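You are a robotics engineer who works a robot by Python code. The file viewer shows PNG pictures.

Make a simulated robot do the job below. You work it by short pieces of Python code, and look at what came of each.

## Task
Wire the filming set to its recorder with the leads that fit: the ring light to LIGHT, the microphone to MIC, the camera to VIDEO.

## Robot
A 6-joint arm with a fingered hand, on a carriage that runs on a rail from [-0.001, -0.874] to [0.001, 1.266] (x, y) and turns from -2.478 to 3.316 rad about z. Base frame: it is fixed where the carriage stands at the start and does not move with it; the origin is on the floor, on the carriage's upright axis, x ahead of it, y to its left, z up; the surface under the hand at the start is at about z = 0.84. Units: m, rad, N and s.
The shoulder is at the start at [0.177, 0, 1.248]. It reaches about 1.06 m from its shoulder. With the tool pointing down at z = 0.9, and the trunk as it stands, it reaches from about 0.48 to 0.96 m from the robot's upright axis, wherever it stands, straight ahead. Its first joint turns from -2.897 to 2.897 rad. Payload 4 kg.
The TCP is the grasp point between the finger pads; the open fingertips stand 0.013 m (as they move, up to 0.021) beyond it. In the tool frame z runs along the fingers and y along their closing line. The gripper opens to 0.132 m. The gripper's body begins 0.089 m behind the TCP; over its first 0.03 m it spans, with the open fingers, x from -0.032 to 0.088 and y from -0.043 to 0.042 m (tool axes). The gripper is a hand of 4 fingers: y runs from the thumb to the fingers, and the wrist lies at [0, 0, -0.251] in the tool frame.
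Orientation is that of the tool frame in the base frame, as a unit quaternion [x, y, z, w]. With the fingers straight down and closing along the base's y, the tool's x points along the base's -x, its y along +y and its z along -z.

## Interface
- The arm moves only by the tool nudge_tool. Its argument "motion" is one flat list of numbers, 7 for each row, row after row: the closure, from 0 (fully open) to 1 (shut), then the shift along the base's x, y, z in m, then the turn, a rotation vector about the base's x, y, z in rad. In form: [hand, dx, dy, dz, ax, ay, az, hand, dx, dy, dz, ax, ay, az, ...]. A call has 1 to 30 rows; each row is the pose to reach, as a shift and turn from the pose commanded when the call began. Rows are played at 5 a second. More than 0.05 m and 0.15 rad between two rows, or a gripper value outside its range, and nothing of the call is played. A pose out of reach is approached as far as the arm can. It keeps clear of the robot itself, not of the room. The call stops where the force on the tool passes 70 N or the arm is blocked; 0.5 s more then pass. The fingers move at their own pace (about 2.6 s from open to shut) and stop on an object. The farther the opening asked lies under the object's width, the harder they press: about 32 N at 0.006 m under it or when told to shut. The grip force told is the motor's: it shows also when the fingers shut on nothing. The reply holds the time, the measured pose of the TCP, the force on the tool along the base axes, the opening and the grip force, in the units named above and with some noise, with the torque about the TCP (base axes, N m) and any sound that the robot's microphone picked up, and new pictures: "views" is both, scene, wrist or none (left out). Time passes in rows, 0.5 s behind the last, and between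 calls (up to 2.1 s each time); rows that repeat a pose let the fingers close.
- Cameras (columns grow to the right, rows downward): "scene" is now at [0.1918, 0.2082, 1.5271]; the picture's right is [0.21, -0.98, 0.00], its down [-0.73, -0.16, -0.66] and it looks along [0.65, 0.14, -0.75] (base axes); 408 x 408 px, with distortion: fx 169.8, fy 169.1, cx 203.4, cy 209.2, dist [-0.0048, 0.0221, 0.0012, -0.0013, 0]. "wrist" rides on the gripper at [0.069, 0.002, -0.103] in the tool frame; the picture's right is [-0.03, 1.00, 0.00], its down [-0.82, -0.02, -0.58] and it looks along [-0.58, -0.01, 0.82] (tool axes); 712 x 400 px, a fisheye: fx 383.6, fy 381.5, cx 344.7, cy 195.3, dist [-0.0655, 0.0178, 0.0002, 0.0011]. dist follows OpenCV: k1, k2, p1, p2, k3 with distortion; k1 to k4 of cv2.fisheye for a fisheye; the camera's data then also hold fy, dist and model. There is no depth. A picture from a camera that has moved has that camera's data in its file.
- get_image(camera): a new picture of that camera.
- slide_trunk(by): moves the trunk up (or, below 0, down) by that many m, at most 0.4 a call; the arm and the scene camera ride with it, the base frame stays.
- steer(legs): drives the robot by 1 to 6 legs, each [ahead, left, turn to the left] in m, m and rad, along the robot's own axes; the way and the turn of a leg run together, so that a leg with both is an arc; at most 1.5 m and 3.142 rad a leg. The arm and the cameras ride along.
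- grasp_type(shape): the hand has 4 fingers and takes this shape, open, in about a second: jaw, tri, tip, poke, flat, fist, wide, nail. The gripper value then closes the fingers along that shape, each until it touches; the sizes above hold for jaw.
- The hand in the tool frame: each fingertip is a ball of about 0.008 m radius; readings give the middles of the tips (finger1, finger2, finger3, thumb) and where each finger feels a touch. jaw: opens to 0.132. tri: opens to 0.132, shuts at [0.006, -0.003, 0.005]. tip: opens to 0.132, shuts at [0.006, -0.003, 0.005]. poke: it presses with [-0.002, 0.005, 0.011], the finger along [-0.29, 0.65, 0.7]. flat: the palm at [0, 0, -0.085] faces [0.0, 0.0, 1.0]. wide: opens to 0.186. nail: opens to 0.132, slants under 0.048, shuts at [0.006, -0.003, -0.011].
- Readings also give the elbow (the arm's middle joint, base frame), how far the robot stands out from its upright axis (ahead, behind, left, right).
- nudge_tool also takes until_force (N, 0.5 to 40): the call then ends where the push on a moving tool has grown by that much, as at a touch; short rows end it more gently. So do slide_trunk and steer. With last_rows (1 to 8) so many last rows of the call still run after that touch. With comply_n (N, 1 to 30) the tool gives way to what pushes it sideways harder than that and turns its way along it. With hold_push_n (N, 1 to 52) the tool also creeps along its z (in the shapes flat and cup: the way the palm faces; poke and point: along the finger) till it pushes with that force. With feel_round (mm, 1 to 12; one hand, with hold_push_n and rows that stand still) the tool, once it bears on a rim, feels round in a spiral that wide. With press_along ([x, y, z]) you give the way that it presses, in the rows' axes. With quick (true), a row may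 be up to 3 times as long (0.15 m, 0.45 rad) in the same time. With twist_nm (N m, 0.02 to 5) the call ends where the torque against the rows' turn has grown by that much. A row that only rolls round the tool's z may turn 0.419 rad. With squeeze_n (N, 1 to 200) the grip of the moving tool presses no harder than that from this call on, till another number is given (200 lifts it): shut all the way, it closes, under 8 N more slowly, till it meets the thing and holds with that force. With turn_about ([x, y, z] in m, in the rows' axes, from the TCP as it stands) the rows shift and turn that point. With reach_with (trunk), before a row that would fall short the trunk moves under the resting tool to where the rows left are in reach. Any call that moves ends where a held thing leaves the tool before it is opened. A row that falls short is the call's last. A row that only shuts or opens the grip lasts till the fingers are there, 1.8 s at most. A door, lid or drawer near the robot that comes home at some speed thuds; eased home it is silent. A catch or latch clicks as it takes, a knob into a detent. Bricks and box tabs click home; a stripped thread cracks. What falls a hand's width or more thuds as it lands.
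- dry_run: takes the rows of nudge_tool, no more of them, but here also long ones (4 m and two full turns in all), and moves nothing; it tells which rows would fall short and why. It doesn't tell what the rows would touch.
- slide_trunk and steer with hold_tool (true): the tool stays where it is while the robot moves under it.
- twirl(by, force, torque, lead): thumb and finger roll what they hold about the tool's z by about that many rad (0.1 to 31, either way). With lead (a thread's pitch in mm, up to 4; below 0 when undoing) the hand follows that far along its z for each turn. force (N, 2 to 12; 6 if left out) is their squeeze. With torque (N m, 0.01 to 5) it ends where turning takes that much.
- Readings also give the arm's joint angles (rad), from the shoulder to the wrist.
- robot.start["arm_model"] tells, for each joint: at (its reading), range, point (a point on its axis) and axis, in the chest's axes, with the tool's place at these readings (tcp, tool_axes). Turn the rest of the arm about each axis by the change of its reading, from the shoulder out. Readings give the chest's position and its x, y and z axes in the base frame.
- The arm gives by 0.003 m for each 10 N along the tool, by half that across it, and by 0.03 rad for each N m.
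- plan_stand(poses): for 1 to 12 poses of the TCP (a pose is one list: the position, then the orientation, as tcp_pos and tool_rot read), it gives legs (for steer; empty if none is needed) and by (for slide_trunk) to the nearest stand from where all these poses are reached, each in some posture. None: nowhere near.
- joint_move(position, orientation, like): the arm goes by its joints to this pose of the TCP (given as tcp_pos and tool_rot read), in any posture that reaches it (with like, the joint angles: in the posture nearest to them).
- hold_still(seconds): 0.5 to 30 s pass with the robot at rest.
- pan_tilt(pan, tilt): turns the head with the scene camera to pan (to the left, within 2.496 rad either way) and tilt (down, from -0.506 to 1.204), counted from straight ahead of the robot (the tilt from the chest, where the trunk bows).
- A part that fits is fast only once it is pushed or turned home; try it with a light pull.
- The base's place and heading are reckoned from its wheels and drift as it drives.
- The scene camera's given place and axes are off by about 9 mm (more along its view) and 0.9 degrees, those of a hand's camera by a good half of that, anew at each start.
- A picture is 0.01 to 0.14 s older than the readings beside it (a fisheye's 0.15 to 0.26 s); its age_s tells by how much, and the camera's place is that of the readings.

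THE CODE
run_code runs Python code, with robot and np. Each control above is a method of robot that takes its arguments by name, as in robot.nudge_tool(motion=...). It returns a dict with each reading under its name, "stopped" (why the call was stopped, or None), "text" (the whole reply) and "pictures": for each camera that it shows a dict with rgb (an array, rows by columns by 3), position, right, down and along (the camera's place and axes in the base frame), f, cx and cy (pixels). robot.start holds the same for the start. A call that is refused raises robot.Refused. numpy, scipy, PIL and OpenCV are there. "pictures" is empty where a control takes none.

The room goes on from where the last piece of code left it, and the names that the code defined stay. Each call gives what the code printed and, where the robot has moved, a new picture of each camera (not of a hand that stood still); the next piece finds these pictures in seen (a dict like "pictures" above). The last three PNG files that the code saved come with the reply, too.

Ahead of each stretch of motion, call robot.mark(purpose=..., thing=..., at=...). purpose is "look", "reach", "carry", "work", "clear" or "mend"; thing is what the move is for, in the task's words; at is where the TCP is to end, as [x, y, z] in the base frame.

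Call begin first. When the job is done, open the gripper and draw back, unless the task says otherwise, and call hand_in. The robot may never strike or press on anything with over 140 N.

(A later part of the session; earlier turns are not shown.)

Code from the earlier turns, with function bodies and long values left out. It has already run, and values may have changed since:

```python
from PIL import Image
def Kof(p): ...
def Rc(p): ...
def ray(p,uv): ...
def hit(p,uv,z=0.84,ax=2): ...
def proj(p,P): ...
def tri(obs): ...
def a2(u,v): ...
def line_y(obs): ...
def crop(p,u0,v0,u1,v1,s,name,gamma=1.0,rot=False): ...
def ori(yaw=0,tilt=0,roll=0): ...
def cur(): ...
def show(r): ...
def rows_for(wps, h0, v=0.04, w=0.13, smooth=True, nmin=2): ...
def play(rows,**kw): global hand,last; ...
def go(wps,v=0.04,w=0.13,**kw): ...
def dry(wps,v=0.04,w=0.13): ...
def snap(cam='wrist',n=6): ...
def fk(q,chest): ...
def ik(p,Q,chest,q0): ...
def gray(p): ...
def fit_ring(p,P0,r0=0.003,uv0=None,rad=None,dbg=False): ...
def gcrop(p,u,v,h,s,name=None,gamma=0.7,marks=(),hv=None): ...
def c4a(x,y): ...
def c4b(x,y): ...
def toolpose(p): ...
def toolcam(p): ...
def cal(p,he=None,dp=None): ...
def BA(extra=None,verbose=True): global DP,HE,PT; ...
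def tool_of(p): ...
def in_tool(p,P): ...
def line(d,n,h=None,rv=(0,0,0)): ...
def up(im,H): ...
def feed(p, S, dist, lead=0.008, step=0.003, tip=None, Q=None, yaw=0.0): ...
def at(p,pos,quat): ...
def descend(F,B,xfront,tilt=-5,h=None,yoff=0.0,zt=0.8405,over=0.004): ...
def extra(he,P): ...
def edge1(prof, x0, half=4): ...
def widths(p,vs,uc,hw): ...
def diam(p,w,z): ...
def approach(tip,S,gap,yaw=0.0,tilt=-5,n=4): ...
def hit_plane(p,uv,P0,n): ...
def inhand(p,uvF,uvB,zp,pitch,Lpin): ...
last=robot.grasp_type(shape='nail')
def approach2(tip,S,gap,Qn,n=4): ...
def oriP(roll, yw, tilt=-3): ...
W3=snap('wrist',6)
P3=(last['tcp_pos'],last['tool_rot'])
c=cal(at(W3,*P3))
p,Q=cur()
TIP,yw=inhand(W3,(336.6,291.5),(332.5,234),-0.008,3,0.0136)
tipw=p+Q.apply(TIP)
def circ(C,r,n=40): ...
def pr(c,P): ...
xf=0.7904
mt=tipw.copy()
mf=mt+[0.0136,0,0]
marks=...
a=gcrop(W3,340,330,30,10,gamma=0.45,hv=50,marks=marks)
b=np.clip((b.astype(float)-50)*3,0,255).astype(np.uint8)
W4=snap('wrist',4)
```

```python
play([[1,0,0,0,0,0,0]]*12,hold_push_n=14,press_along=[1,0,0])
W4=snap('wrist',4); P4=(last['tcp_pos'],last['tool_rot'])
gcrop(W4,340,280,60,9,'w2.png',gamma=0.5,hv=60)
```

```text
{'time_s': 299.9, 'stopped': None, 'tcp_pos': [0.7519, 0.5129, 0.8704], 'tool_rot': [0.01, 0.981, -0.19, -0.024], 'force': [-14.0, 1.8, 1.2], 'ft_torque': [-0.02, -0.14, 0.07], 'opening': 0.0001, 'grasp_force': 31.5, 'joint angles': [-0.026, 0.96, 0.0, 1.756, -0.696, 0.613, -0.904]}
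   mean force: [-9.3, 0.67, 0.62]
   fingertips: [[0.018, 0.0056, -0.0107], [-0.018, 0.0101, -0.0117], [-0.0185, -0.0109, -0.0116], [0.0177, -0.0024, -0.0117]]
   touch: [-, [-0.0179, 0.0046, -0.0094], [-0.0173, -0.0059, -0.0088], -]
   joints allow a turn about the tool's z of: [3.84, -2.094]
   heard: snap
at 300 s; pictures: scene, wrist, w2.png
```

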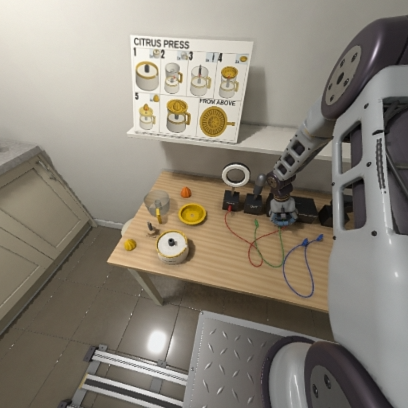

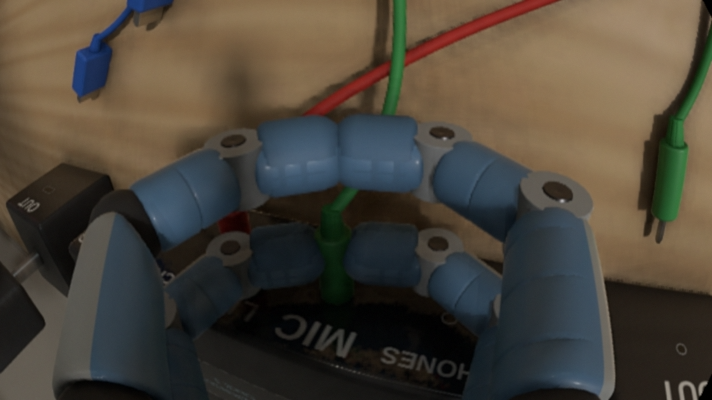

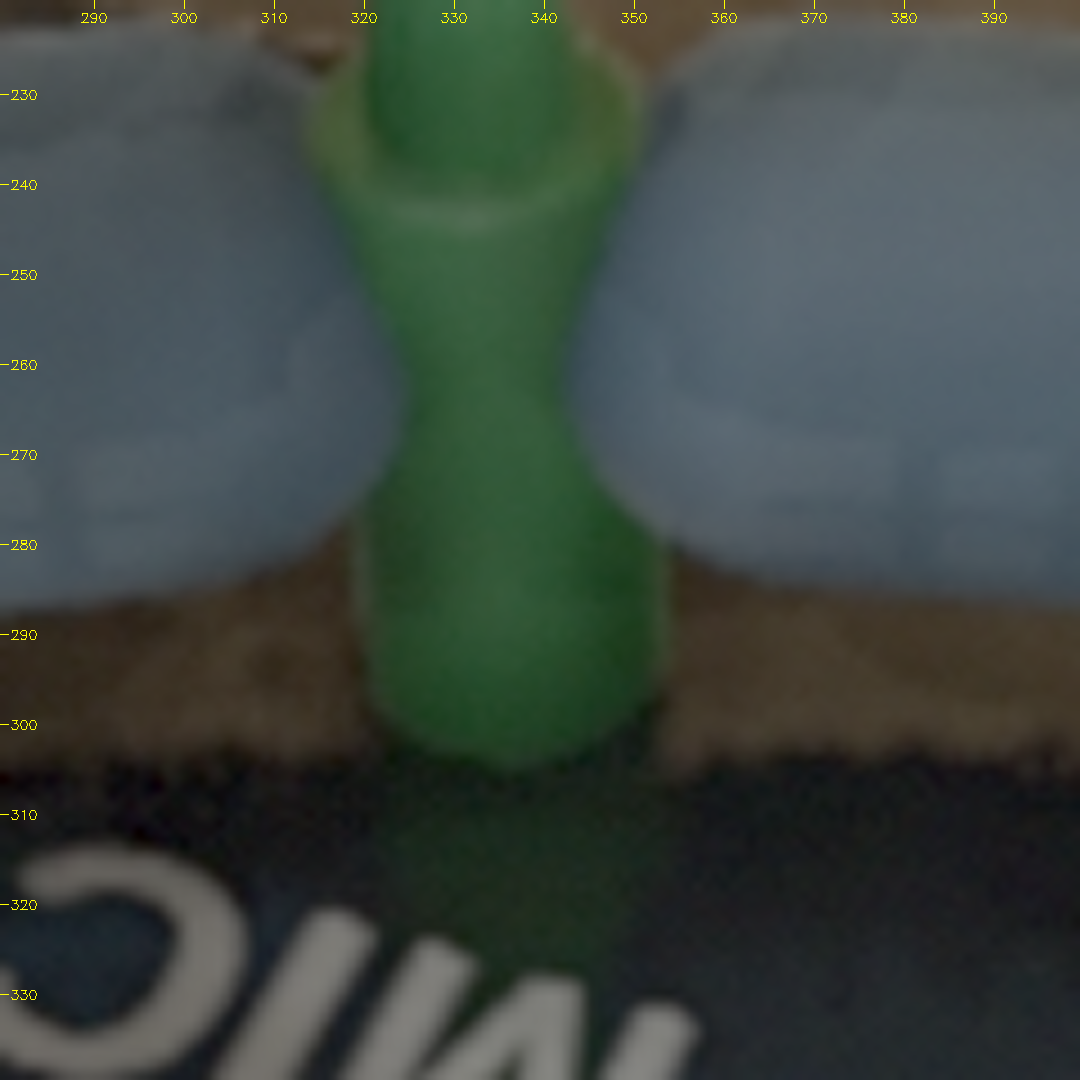

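```python
play(line([-0.004,0,0],3))
f=last['force'][0]; print(f)
```

```text
{'time_s': 300.6, 'stopped': None, 'tcp_pos': [0.7518, 0.5131, 0.8708], 'tool_rot': [0.011, 0.982, -0.189, -0.022], 'force': [-6.6, 0.5, -1.8], 'ft_torque': [0.01, -0.06, -0.01], 'opening': 0.0001, 'grasp_force': 32.0, 'joint angles': [-0.026, 0.958, 0.0, 1.759, -0.698, 0.609, -0.901]}
   fingertips: [[0.018, 0.0056, -0.0107], [-0.018, 0.0101, -0.0117], [-0.0185, -0.0109, -0.0116], [0.0177, -0.0024, -0.0117]]
   touch: [-, [-0.0184, 0.0043, -0.0094], [-0.017, -0.0063, -0.0094], -]
   joints allow a turn about the tool's z of: [3.84, -2.094]
-6.6
at 301 s; pictures: scene, wrist
```

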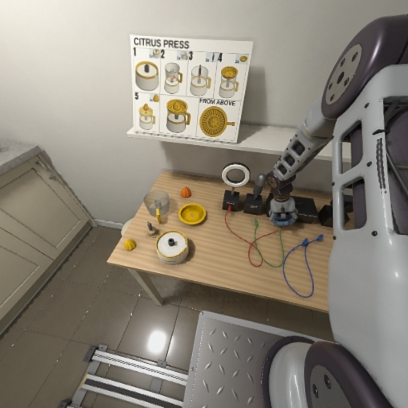

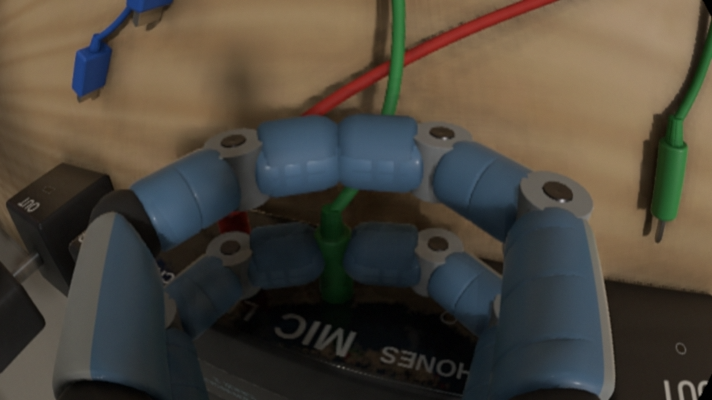

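```python
rows=np.vstack([line([-0.0055,0,0.0],4),[[1,-0.0055,0,0,0,0,0]]*2])
play(rows)
W5=snap('wrist',4)
Image.fromarray(np.hstack([gcrop(W4,340,300,50,6,gamma=0.5,hv=60),gcrop(W5,340,300,50,6,gamma=0.5,hv=60)])).save('w2.png')
```

```text
{'time_s': 301.9, 'stopped': None, 'tcp_pos': [0.7513, 0.5129, 0.8704], 'tool_rot': [0.01, 0.982, -0.188, -0.022], 'force': [9.4, 1.1, -2.4], 'ft_torque': [-0.03, 0.1, 0.03], 'opening': 0.0001, 'grasp_force': 32.2, 'joint angles': [-0.026, 0.953, 0.0, 1.768, -0.702, 0.604, -0.899]}
   mean force: [9.11, 0.75, -2.0]
   fingertips: [[0.018, 0.0056, -0.0107], [-0.018, 0.0101, -0.0117], [-0.0185, -0.0109, -0.0116], [0.0177, -0.0024, -0.0117]]
   touch: [-, [-0.0198, 0.005, -0.0091], [-0.0178, -0.0064, -0.0093], -]
   joints allow a turn about the tool's z of: [3.84, -2.094]
at 302 s; pictures: scene, wrist, w2.png
```

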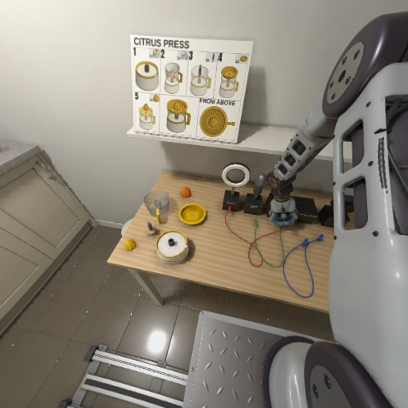

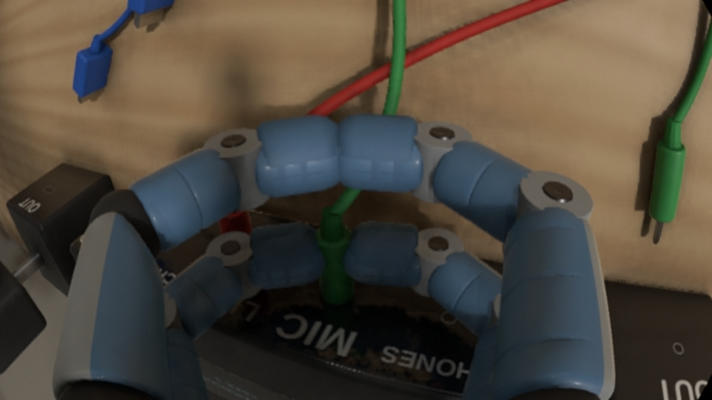

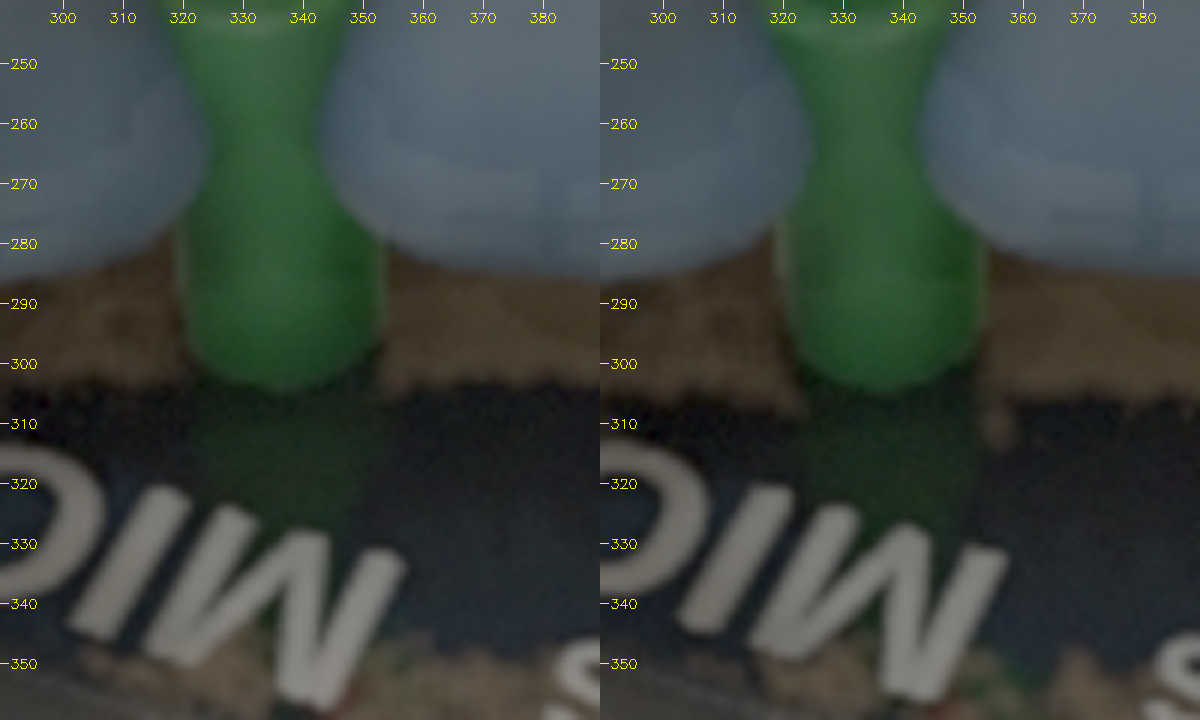

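```python
c=cal(at(W4,*P4))
gF=hit(c,(665,214),0.8456); gB=hit(c,(676,150),0.8456); print(gF,gB,np.degrees(np.arctan2(*(gF-gB)[[1,0]])))
hd=np.radians(15); u=np.array([np.cos(hd),np.sin(hd),0]); pinch=np.array([0.7535,0.633,0.8456])-0.020*u
Gg=pinch-0.018*u; Gg[2]=0.868; print(Gg)
p,Q=cur(); up=-Q.apply([0,0,1])
wps=[(p+[-0.003,0,0]+up*0.02,Q,0.8),(p+[-0.012,0.008,0]+up*0.045,oriP(-16,0),0.8),(Gg+[0,-0.02,0.03],ori(11,-3,-3),0.78),(Gg,ori(15,-3),0.78)]
rows=rows_for(wps,0.8,0.02,0.08); rows[:,1]+=0.003*np.linspace(1,0,len(rows))
rows=np.vstack([[[0.8,0.003,0,0,0,0,0]]*2,rows])
print(len(rows),robot.dry_run(motion=[float(x) for x in rows.ravel()])['text'])
```

```text
[0.752  0.6327 0.8456] [0.727  0.6273 0.8456] 12.087806474078503
[0.7168 0.6232 0.868 ]
13 every row is in reach
fingertips at the last pose, as now bent (base frame): [[0.694, 0.625, 0.88], [0.728, 0.638, 0.879], [0.733, 0.617, 0.879], [0.697, 0.616, 0.88]]
at 302 s; pictures: scene, wrist
```

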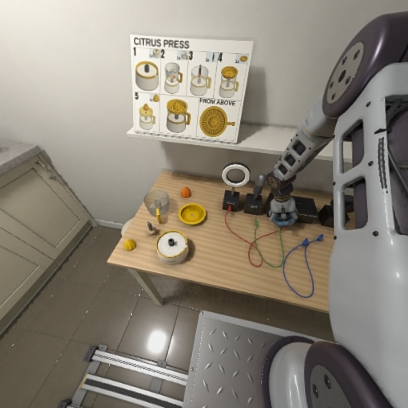

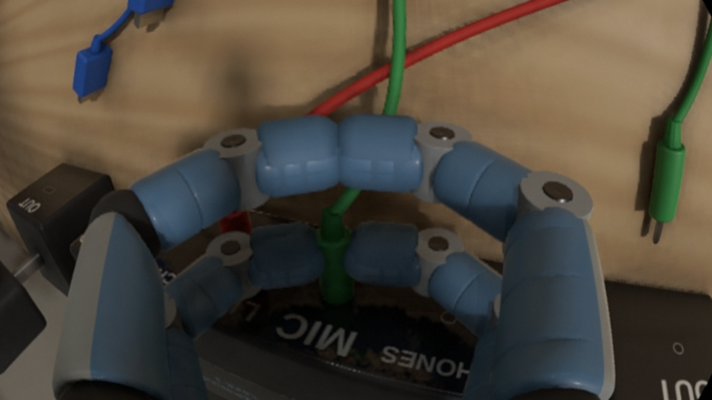

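```python
rows=rows_for(wps,0.8,0.02,0.08); rows[:,1]+=0.003
rows=np.vstack([[[0.8,0.003,0,0,0,0,0]]*2,rows])
robot.mark(purpose='reach',thing='other plug of the microphone lead',at=[float(x) for x in Gg])
play(rows)
W6=snap('wrist',6); P6=(last['tcp_pos'],last['tool_rot'])
crop(W6,0,0,712,400,2,'w1.png',gamma=0.7)
gcrop(W6,335,215,45,8,'w2.png',gamma=0.7,hv=70)
```

```text
{'time_s': 305.0, 'stopped': None, 'tcp_pos': [0.7152, 0.6245, 0.8681], 'tool_rot': [-0.131, 0.991, -0.005, -0.027], 'force': [-0.2, 0.1, 0.4], 'ft_torque': [0.01, -0.02, 0.06], 'opening': 0.0279, 'grasp_force': 0.0, 'joint angles': [-0.073, 0.887, 0.0, 1.885, -0.035, 0.422, -1.724]}
   fingertips: [[0.0188, 0.0225, -0.0114], [-0.0179, 0.0215, -0.011], [-0.018, -0.0222, -0.0085], [0.0183, -0.0219, -0.0115]]
   joints allow a turn about the tool's z of: [4.712, -1.222]
at 305 s; pictures: scene, wrist, w1.png, w2.png
```

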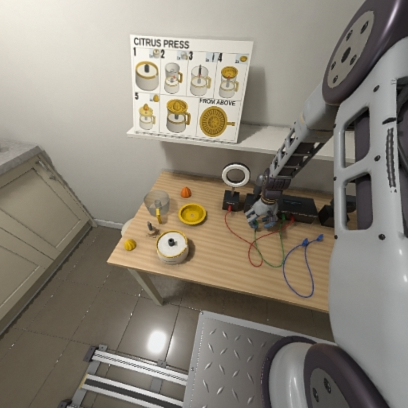

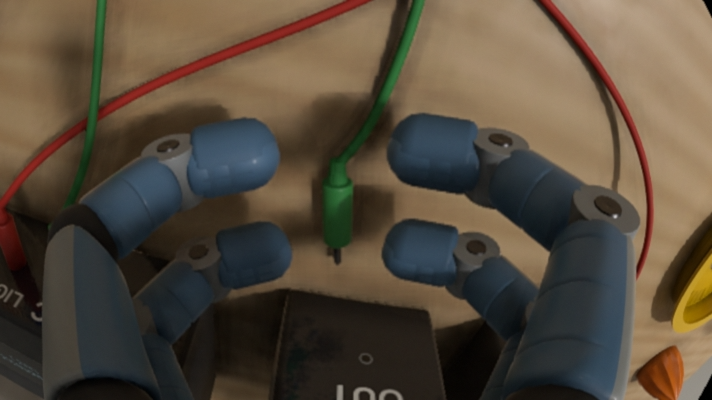

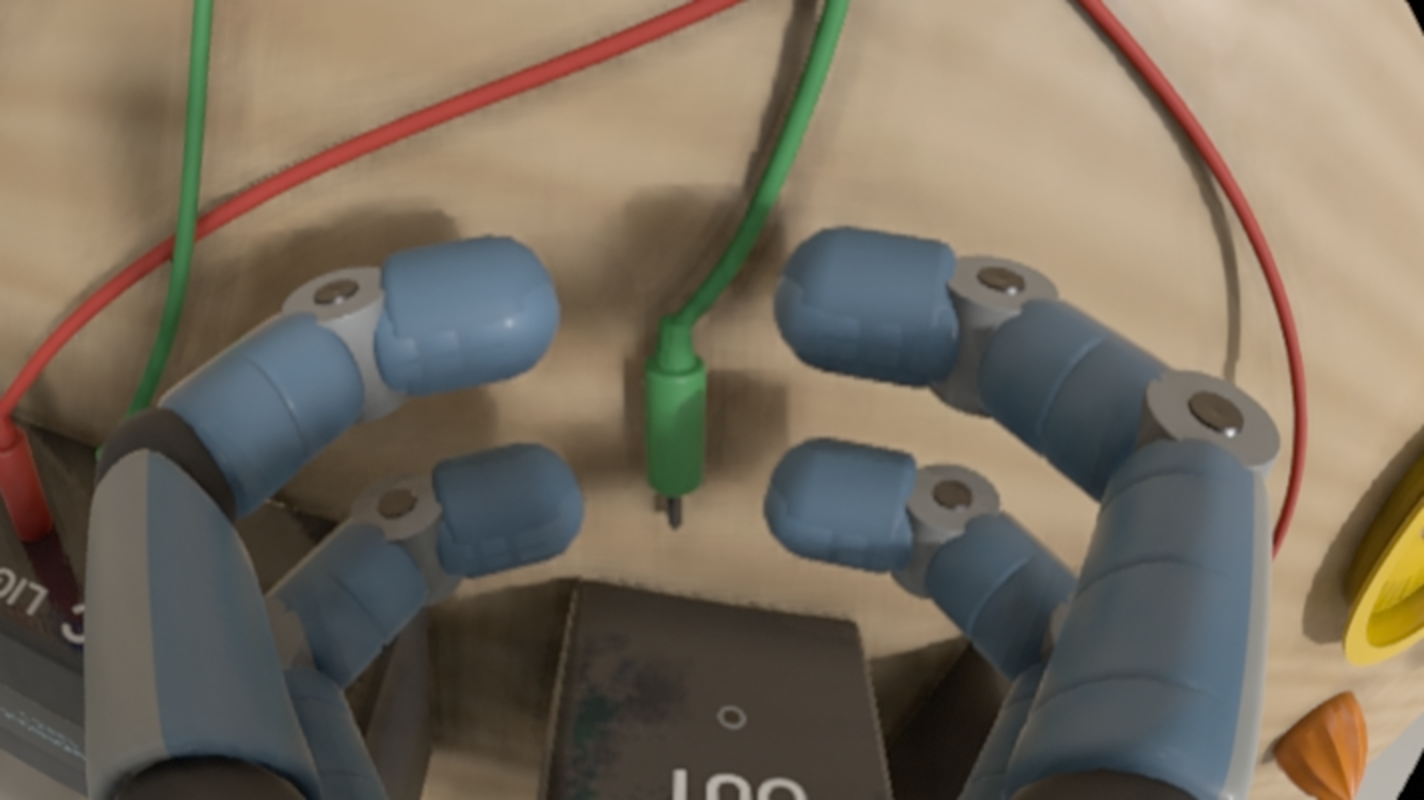

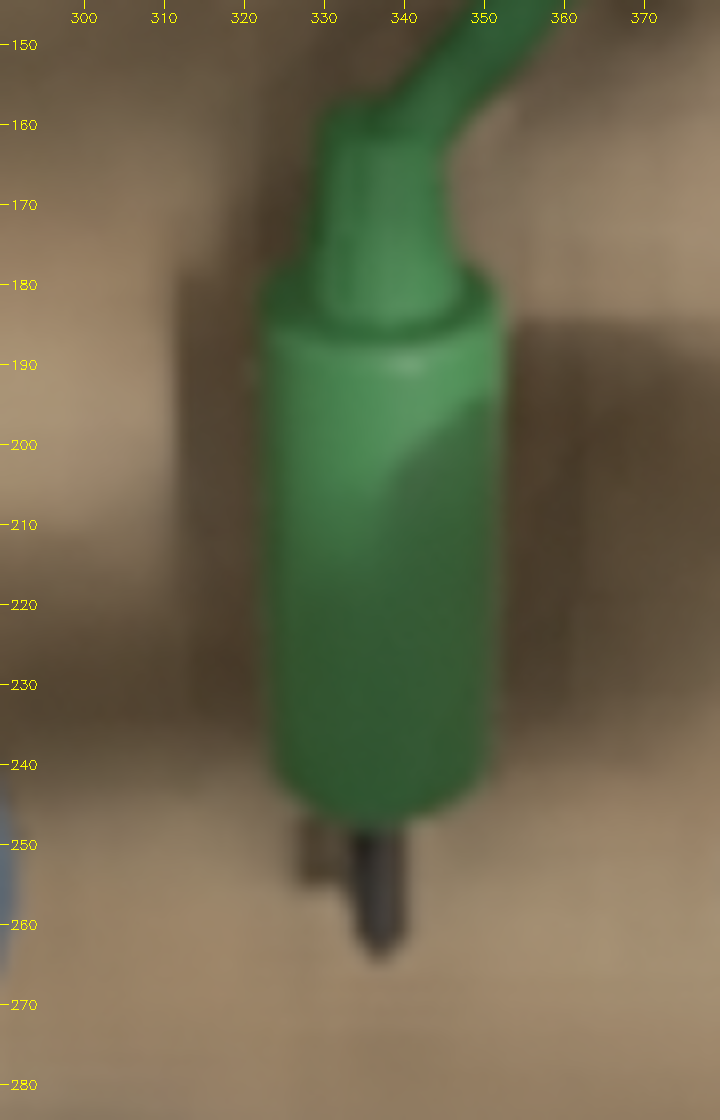

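```python
c=cal(at(W6,*P6))
gF=hit(c,(337,239),0.8456); gB=hit(c,(337.5,181),0.8456); u=(gF-gB); print(gF,gB,np.linalg.norm(u)); u/=np.linalg.norm(u); hdg=np.degrees(np.arctan2(u[1],u[0])); print(hdg)
print('OUT',hit(c,(365.7,358.5),0.877),'edge',hit(c,(290,290),0.84),hit(c,(425,310.5),0.84))
Qg=ori(hdg,-3); pinch=gF-0.0195*u
G=pinch-Qg.apply([-0.018,-0.0003,-0.008]); print(G, cur()[0])
```

```text
[0.7512 0.6333 0.8456] [0.7242 0.6271 0.8456] 0.027709323985006723
12.84400475568999
OUT [0.7898 0.6556 0.877 ] edge [0.7929 0.6191 0.84  ] [0.7923 0.6901 0.84  ]
[0.7142 0.6251 0.8386] [0.7152 0.6245 0.8681]
at 305 s; pictures: none, as the robot has not moved
```

```python
p,Q=cur(); d=G-p; rv=(Qg*Q.inv()).as_rotvec()
robot.mark(purpose='reach',thing='other plug of the microphone lead',at=[float(x) for x in G])
rows=[[0.8,d[0],d[1],-0.012,*rv],[0.82,d[0],d[1],-0.022,*rv],[0.83,d[0],d[1],-0.026,*rv]]+[[0.83,d[0],d[1],-0.026-0.002*i,*rv] for i in range(1,5)]
play(rows,until_force=3)
Wt2=snap('wrist',3); Pt2=(last['tcp_pos'],last['tool_rot'])
gcrop(Wt2,335,240,90,5,'w2.png',gamma=0.7,hv=110)
```

```text
{'time_s': 307.4, 'stopped': "stopped in row 7: the force on the tool changed by as much as was asked; the commanded pose now lies on the row's line, as far along as the tool got", 'tcp_pos': [0.716, 0.6248, 0.8397], 'tool_rot': [-0.112, 0.993, -0.005, -0.025], 'force': [-0.3, -0.7, 1.8], 'ft_torque': [0.02, 0.03, 0.05], 'opening': 0.0225, 'grasp_force': 0.2, 'joint angles': [-0.072, 0.948, 0.0, 1.871, -0.03, 0.372, -1.691]}
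   fingertips: [[0.0177, 0.0185, -0.0112], [-0.0176, 0.0191, -0.0108], [-0.0183, -0.0187, -0.0108], [0.018, -0.0186, -0.011]]
   joints allow a turn about the tool's z of: [4.712, -1.222]
   stopped in row 7: the force on the tool changed by as much as was asked; the commanded pose now lies on the row's line, as far along as the tool got
at 307 s; pictures: scene, wrist, w2.png
```

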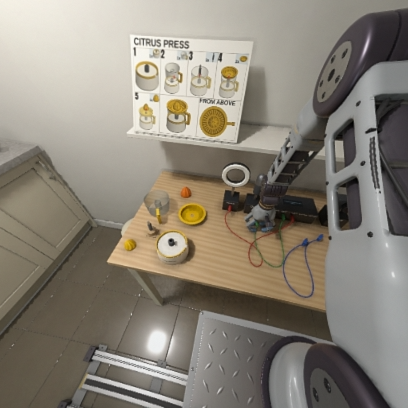

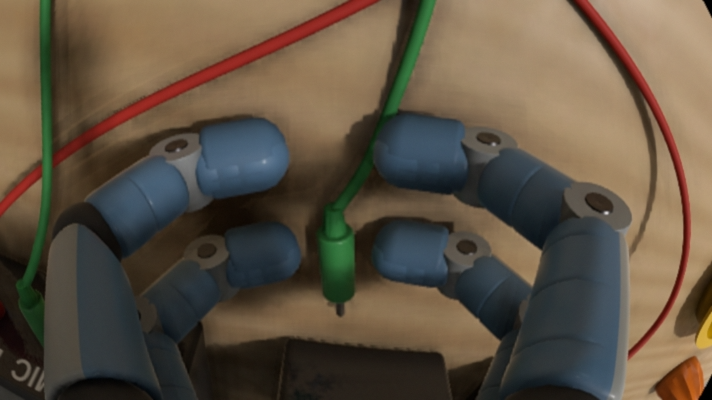

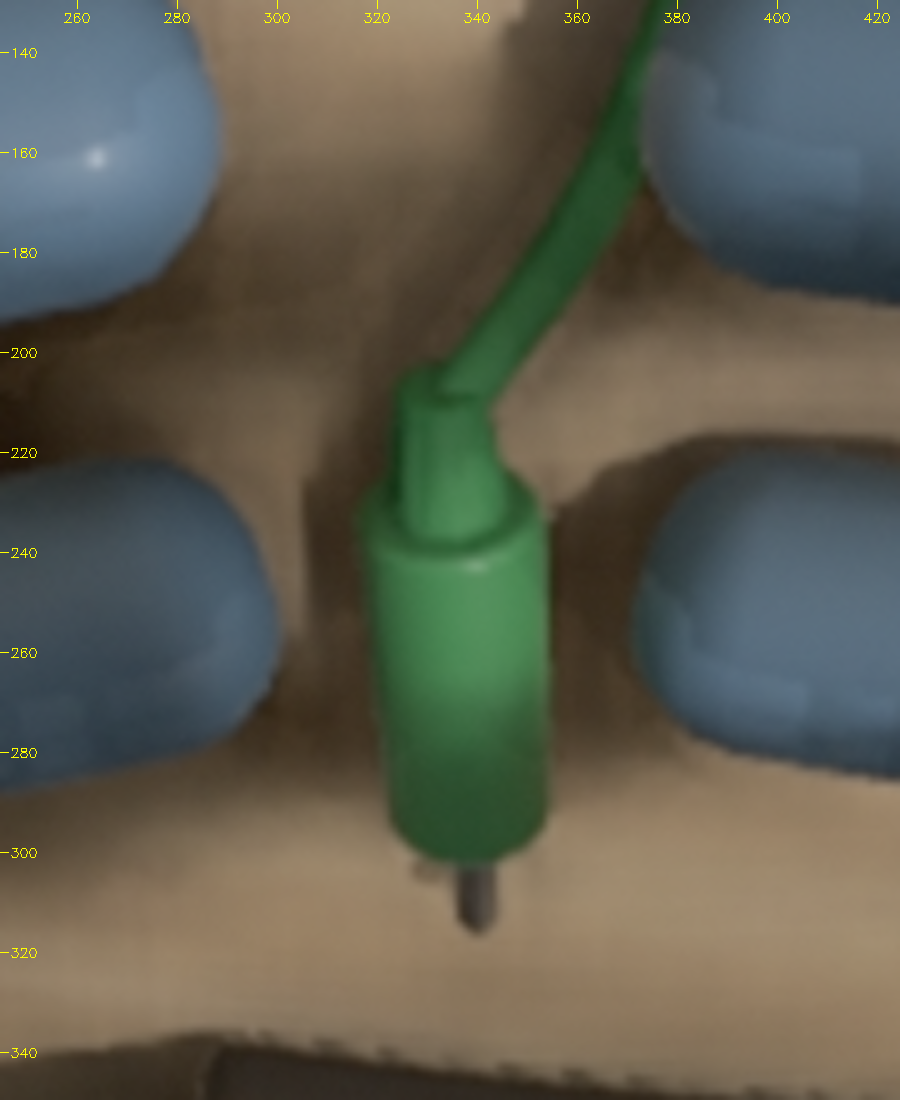

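```python
play([[1,0,0,0,0,0,0]]*3,hold_push_n=3,squeeze_n=8)
play([[1,0,0,0,0,0,0]]*2,squeeze_n=200)
Wg=snap('wrist',2)
gcrop(Wg,335,240,90,5,'w2.png',gamma=0.7,hv=110)
```

```text
{'time_s': 309.7, 'stopped': None, 'tcp_pos': [0.716, 0.6246, 0.8401], 'tool_rot': [-0.112, 0.993, -0.005, -0.025], 'force': [-0.8, 0.3, 0.4], 'ft_torque': [0.0, 0.04, 0.02], 'opening': 0.0, 'grasp_force': 7.8, 'joint angles': [-0.072, 0.946, 0.0, 1.873, -0.031, 0.374, -1.689]}
   mean force: [-0.24, 0.36, 2.38]
   fingertips: [[0.0173, 0.0049, -0.0105], [-0.0178, 0.0116, -0.0113], [-0.0178, -0.012, -0.0109], [0.018, -0.0043, -0.011]]
   touch: [-, [-0.0206, 0.0052, -0.01], [-0.0176, -0.0072, -0.0099], -]
   joints allow a turn about the tool's z of: [4.712, -1.222]
{'time_s': 310.8, 'stopped': None, 'tcp_pos': [0.7161, 0.6245, 0.8402], 'tool_rot': [-0.112, 0.993, -0.005, -0.025], 'force': [-0.4, -0.3, 1.5], 'ft_torque': [0.02, 0.01, -0.04], 'opening': 0.0, 'grasp_force': 32.3, 'joint angles': [-0.072, 0.946, 0.0, 1.873, -0.031, 0.372, -1.691]}
   mean force: [0.21, 0.36, 0.88]
   fingertips: [[0.0173, 0.0049, -0.0105], [-0.0177, 0.0093, -0.0123], [-0.0183, -0.0108, -0.0122], [0.0181, -0.0035, -0.0109]]
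   touch: [-, [-0.0197, 0.0046, -0.0107], [-0.017, -0.0052, -0.0099], -]
   joints allow a turn about the tool's z of: [4.712, -1.222]
at 311 s; pictures: scene, wrist, w2.png
```

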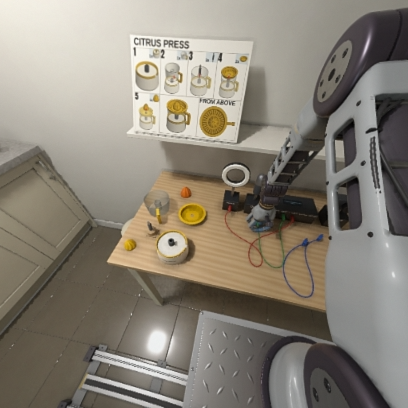

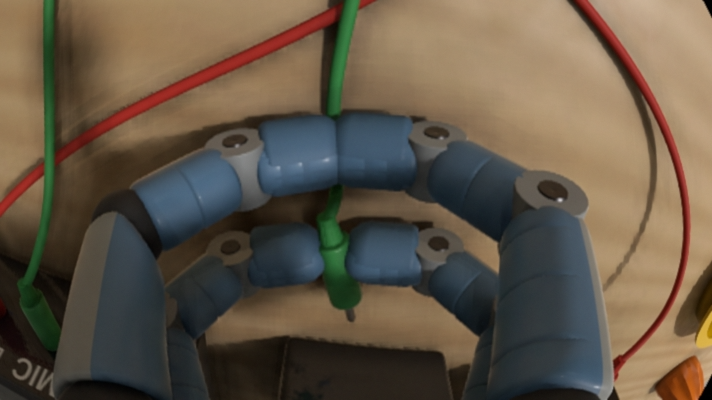

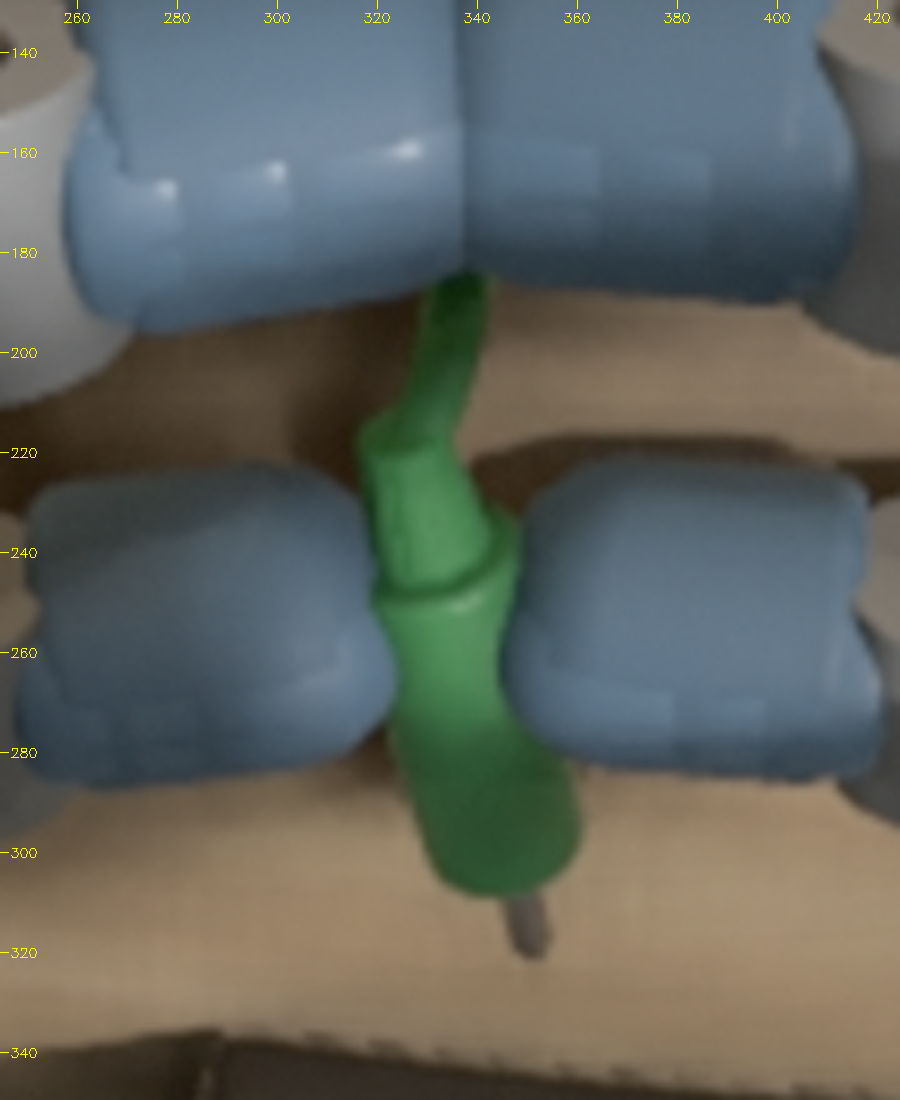

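```python
TIP,yw=inhand(Wg,(345.3,296.5),(332,240),-0.009,3,0.0136)
SO=np.array([0.7900,0.6556,0.877])
Qm=oriP(18,yw); G=SO-[0.016,0,0]-Qm.apply(TIP); p,Q=cur(); print(G,p)
wps=[(p+[0,0,0.014],Q,1),((p+G)/2+[-0.002,0,0.012],oriP(7,0),1),(G,Qm,1)]
dry(wps,v=0.008,w=0.07)
robot.mark(purpose='carry',thing='microphone lead plug to the microphone',at=[float(x) for x in G])
go(wps,v=0.008,w=0.07)
W7=snap('wrist',6); P7=(last['tcp_pos'],last['tool_rot'])
crop(W7,0,0,712,400,2,'w1.png',gamma=0.6)
gcrop(W7,345,290,50,8,'w2.png',gamma=0.55,hv=80)
```

```text
F [-0.0393  0.0026 -0.0101] B [-0.013  -0.0011 -0.0087] len 0.0266 yaw 7.9
[0.7207 0.6609 0.8703] [0.7161 0.6245 0.8402]
11 every row is in reach
fingertips at the last pose, as now bent (base frame): [[0.703, 0.665, 0.882], [0.739, 0.664, 0.882], [0.736, 0.645, 0.875], [0.702, 0.657, 0.88]]
{'time_s': 313.5, 'stopped': None, 'tcp_pos': [0.7183, 0.6596, 0.869], 'tool_rot': [0.065, 0.985, 0.156, -0.038], 'force': [-0.3, 0.0, 0.2], 'ft_torque': [-0.01, 0.02, -0.01], 'opening': 0.0, 'grasp_force': 32.2, 'joint angles': [0.016, 0.913, 0.0, 1.871, 0.682, 0.518, -2.073]}
   fingertips: [[0.0184, 0.0049, -0.0102], [-0.0177, 0.0093, -0.0123], [-0.0183, -0.0108, -0.0122], [0.0181, -0.0035, -0.0109]]
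   touch: [-, [-0.0191, 0.0051, -0.0112], [-0.0174, -0.0057, -0.0092], -]
   joints allow a turn about the tool's z of: [5.061, -0.873]
at 314 s; pictures: scene, wrist, w1.png, w2.png
```

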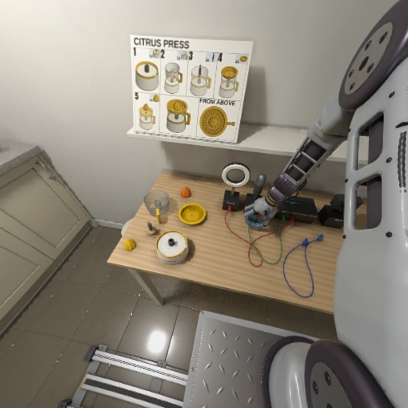

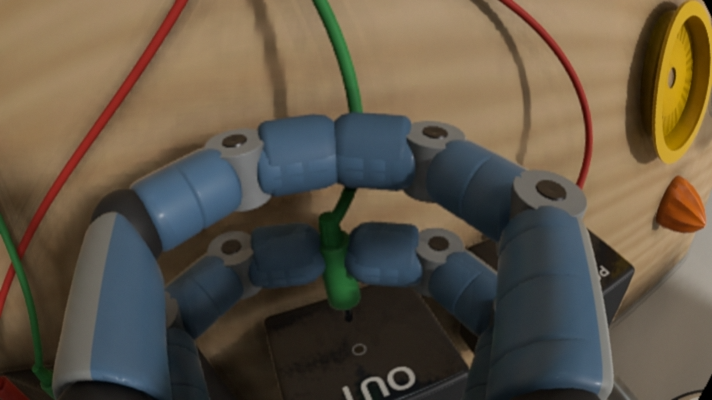

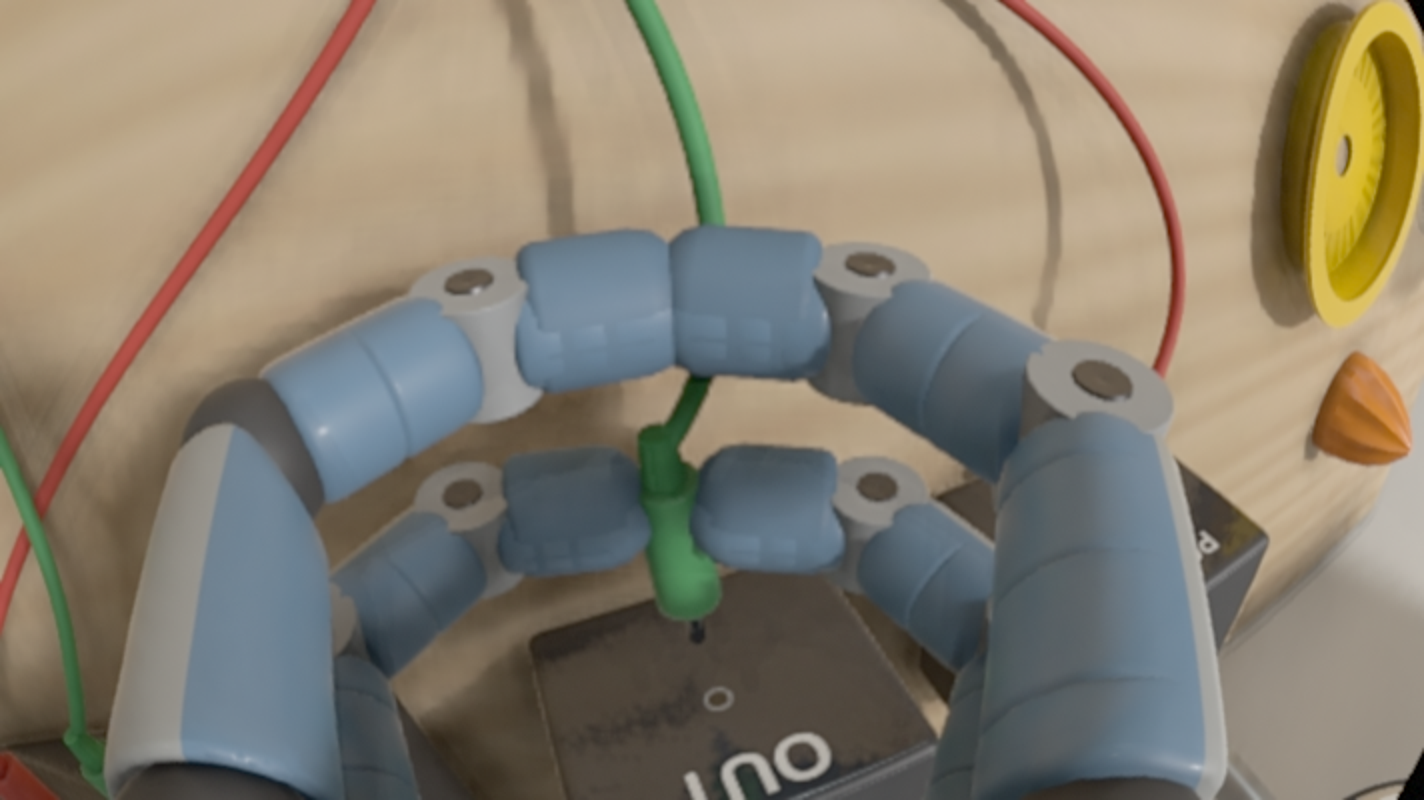

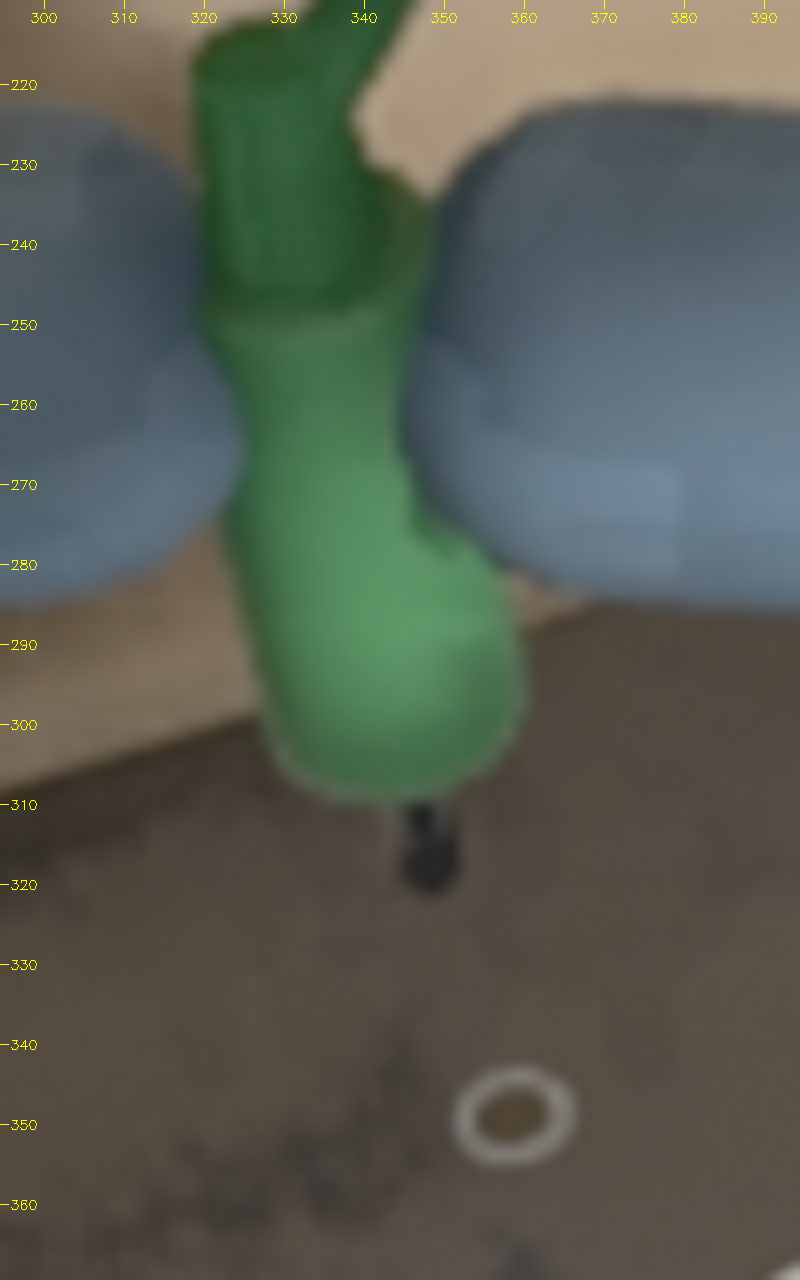

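```python
c=cal(at(W7,*P7)); p,Q=cur()
print('S',hit(c,(358.8,349),0.877),hit(c,(358.8,349),0.790,0),'edge',hit(c,(270,316),0.84),hit(c,(365,286),0.84))
TIP,yw=inhand(W7,(344,297),(332,240),-0.009,3,0.0136); tipw=p+Q.apply(TIP); print('tip',tipw,proj(c,tipw))
SO=hit(c,(358.8,349),0.877)
rows=approach2(TIP,SO,0.004,oriP(18,yw),n=4)
play(rows)
W8=snap('wrist',6); P8=(last['tcp_pos'],last['tool_rot'])
gcrop(W8,350,325,35,16,'w2.png',gamma=0.5,hv=35)
gcrop(snap('scene',3),265,195,40,12,'s1.png',gamma=0.7)
```

```text
S [0.7905 0.6543 0.877 ] [0.79   0.6543 0.8774] edge [0.7925 0.6211 0.84  ] [0.7929 0.6701 0.84  ]
F [-0.0396  0.0021 -0.0101] B [-0.013  -0.0011 -0.0087] len 0.0268 yaw 6.8
tip [0.7718 0.6535 0.8753] [348.9861 320.1177]
G [0.7329 0.6594 0.8702] d [ 0.0146 -0.0002  0.0012] rv [ 0.0035 -0.0092  0.0195]
{'time_s': 314.6, 'stopped': None, 'tcp_pos': [0.7329, 0.6605, 0.8701], 'tool_rot': [0.057, 0.985, 0.161, -0.036], 'force': [0.1, 0.0, -0.8], 'ft_torque': [0.01, 0.05, -0.02], 'opening': 0.0, 'grasp_force': 31.8, 'joint angles': [0.019, 0.93, 0.0, 1.824, 0.663, 0.548, -2.066]}
   fingertips: [[0.0184, 0.0049, -0.0102], [-0.0177, 0.0093, -0.0123], [-0.0183, -0.0108, -0.0122], [0.0181, -0.0035, -0.0109]]
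   touch: [-, [-0.0194, 0.0045, -0.0108], [-0.0168, -0.0063, -0.01], -]
   joints allow a turn about the tool's z of: [5.061, -0.873]
at 315 s; pictures: scene, wrist, w2.png, s1.png
```

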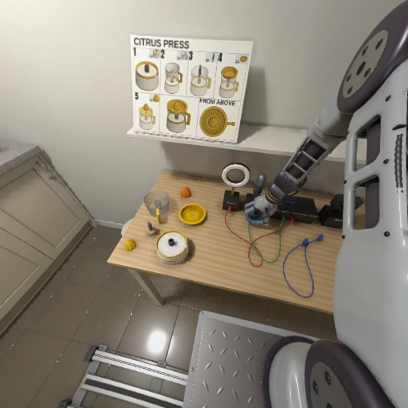

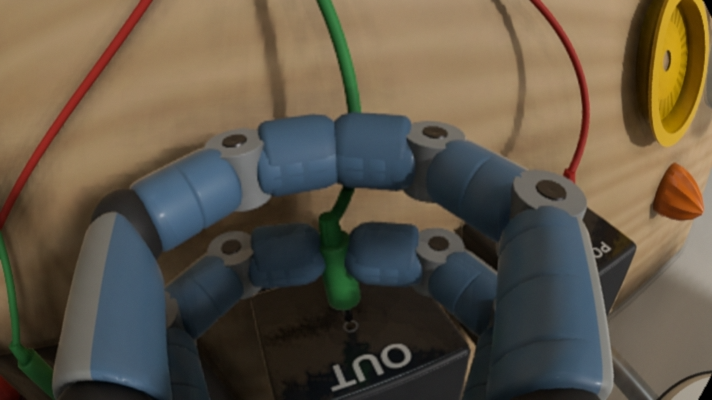

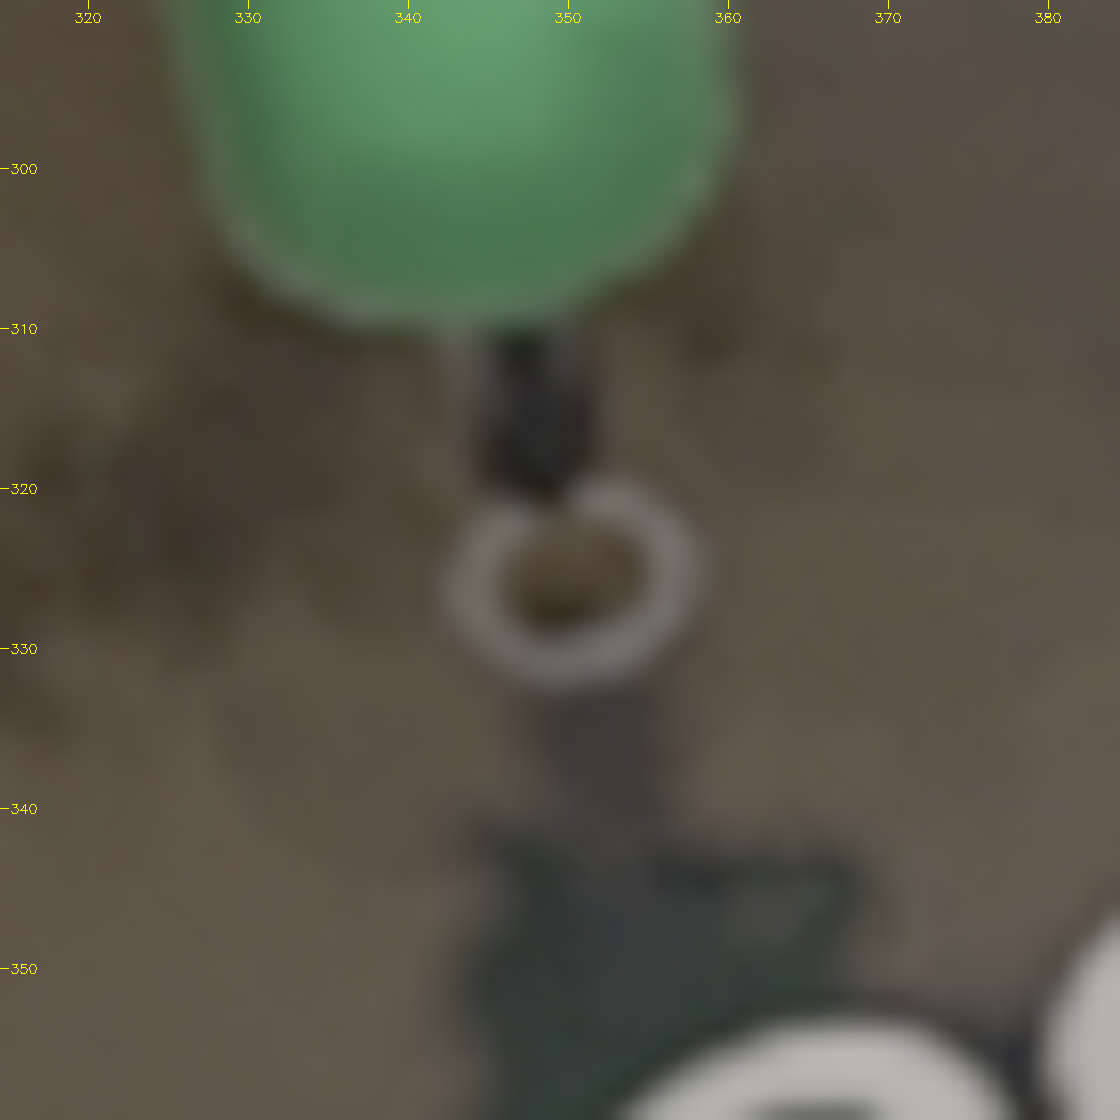

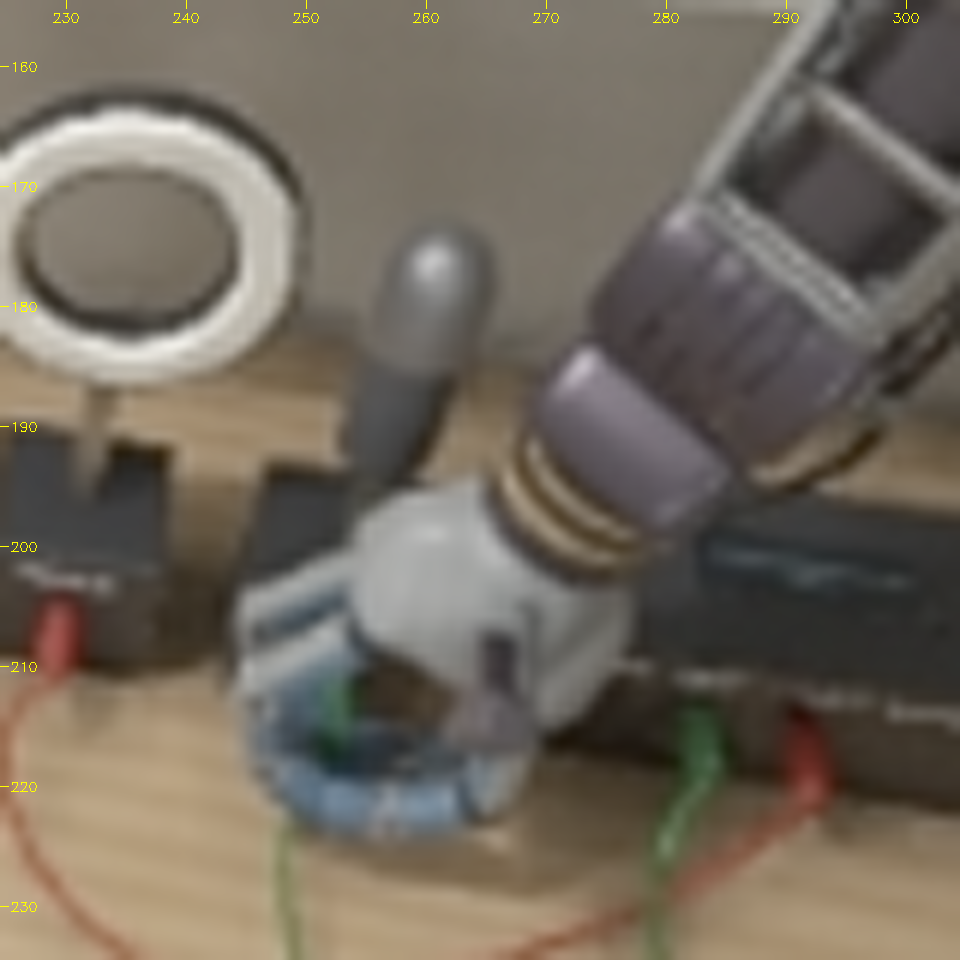

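```python
robot.mark(purpose='work',thing='microphone lead plug into the microphone',at=[0.7505,0.6605,0.8705])
play([[1,0,0.0002,0.0005,0,0,0]]*9,hold_push_n=5,press_along=[1,0,0])
W9=snap('wrist',4); P9=(last['tcp_pos'],last['tool_rot'])
gcrop(W9,345,295,60,9,'w2.png',gamma=0.5,hv=60)
```

```text
{'time_s': 316.6, 'stopped': None, 'tcp_pos': [0.7401, 0.6606, 0.8699], 'tool_rot': [0.057, 0.985, 0.16, -0.035], 'force': [-3.8, 0.3, 0.5], 'ft_torque': [0.01, -0.11, -0.03], 'opening': 0.0, 'grasp_force': 31.9, 'joint angles': [0.019, 0.937, 0.0, 1.799, 0.649, 0.56, -2.049]}
   mean force: [-2.17, -0.13, 0.31]
   fingertips: [[0.0184, 0.0049, -0.0102], [-0.0177, 0.0093, -0.0123], [-0.0183, -0.0108, -0.0122], [0.0181, -0.0035, -0.0109]]
   touch: [-, [-0.0195, 0.0049, -0.0106], [-0.0167, -0.0063, -0.0093], -]
   joints allow a turn about the tool's z of: [5.061, -0.873]
at 317 s; pictures: scene, wrist, w2.png
```

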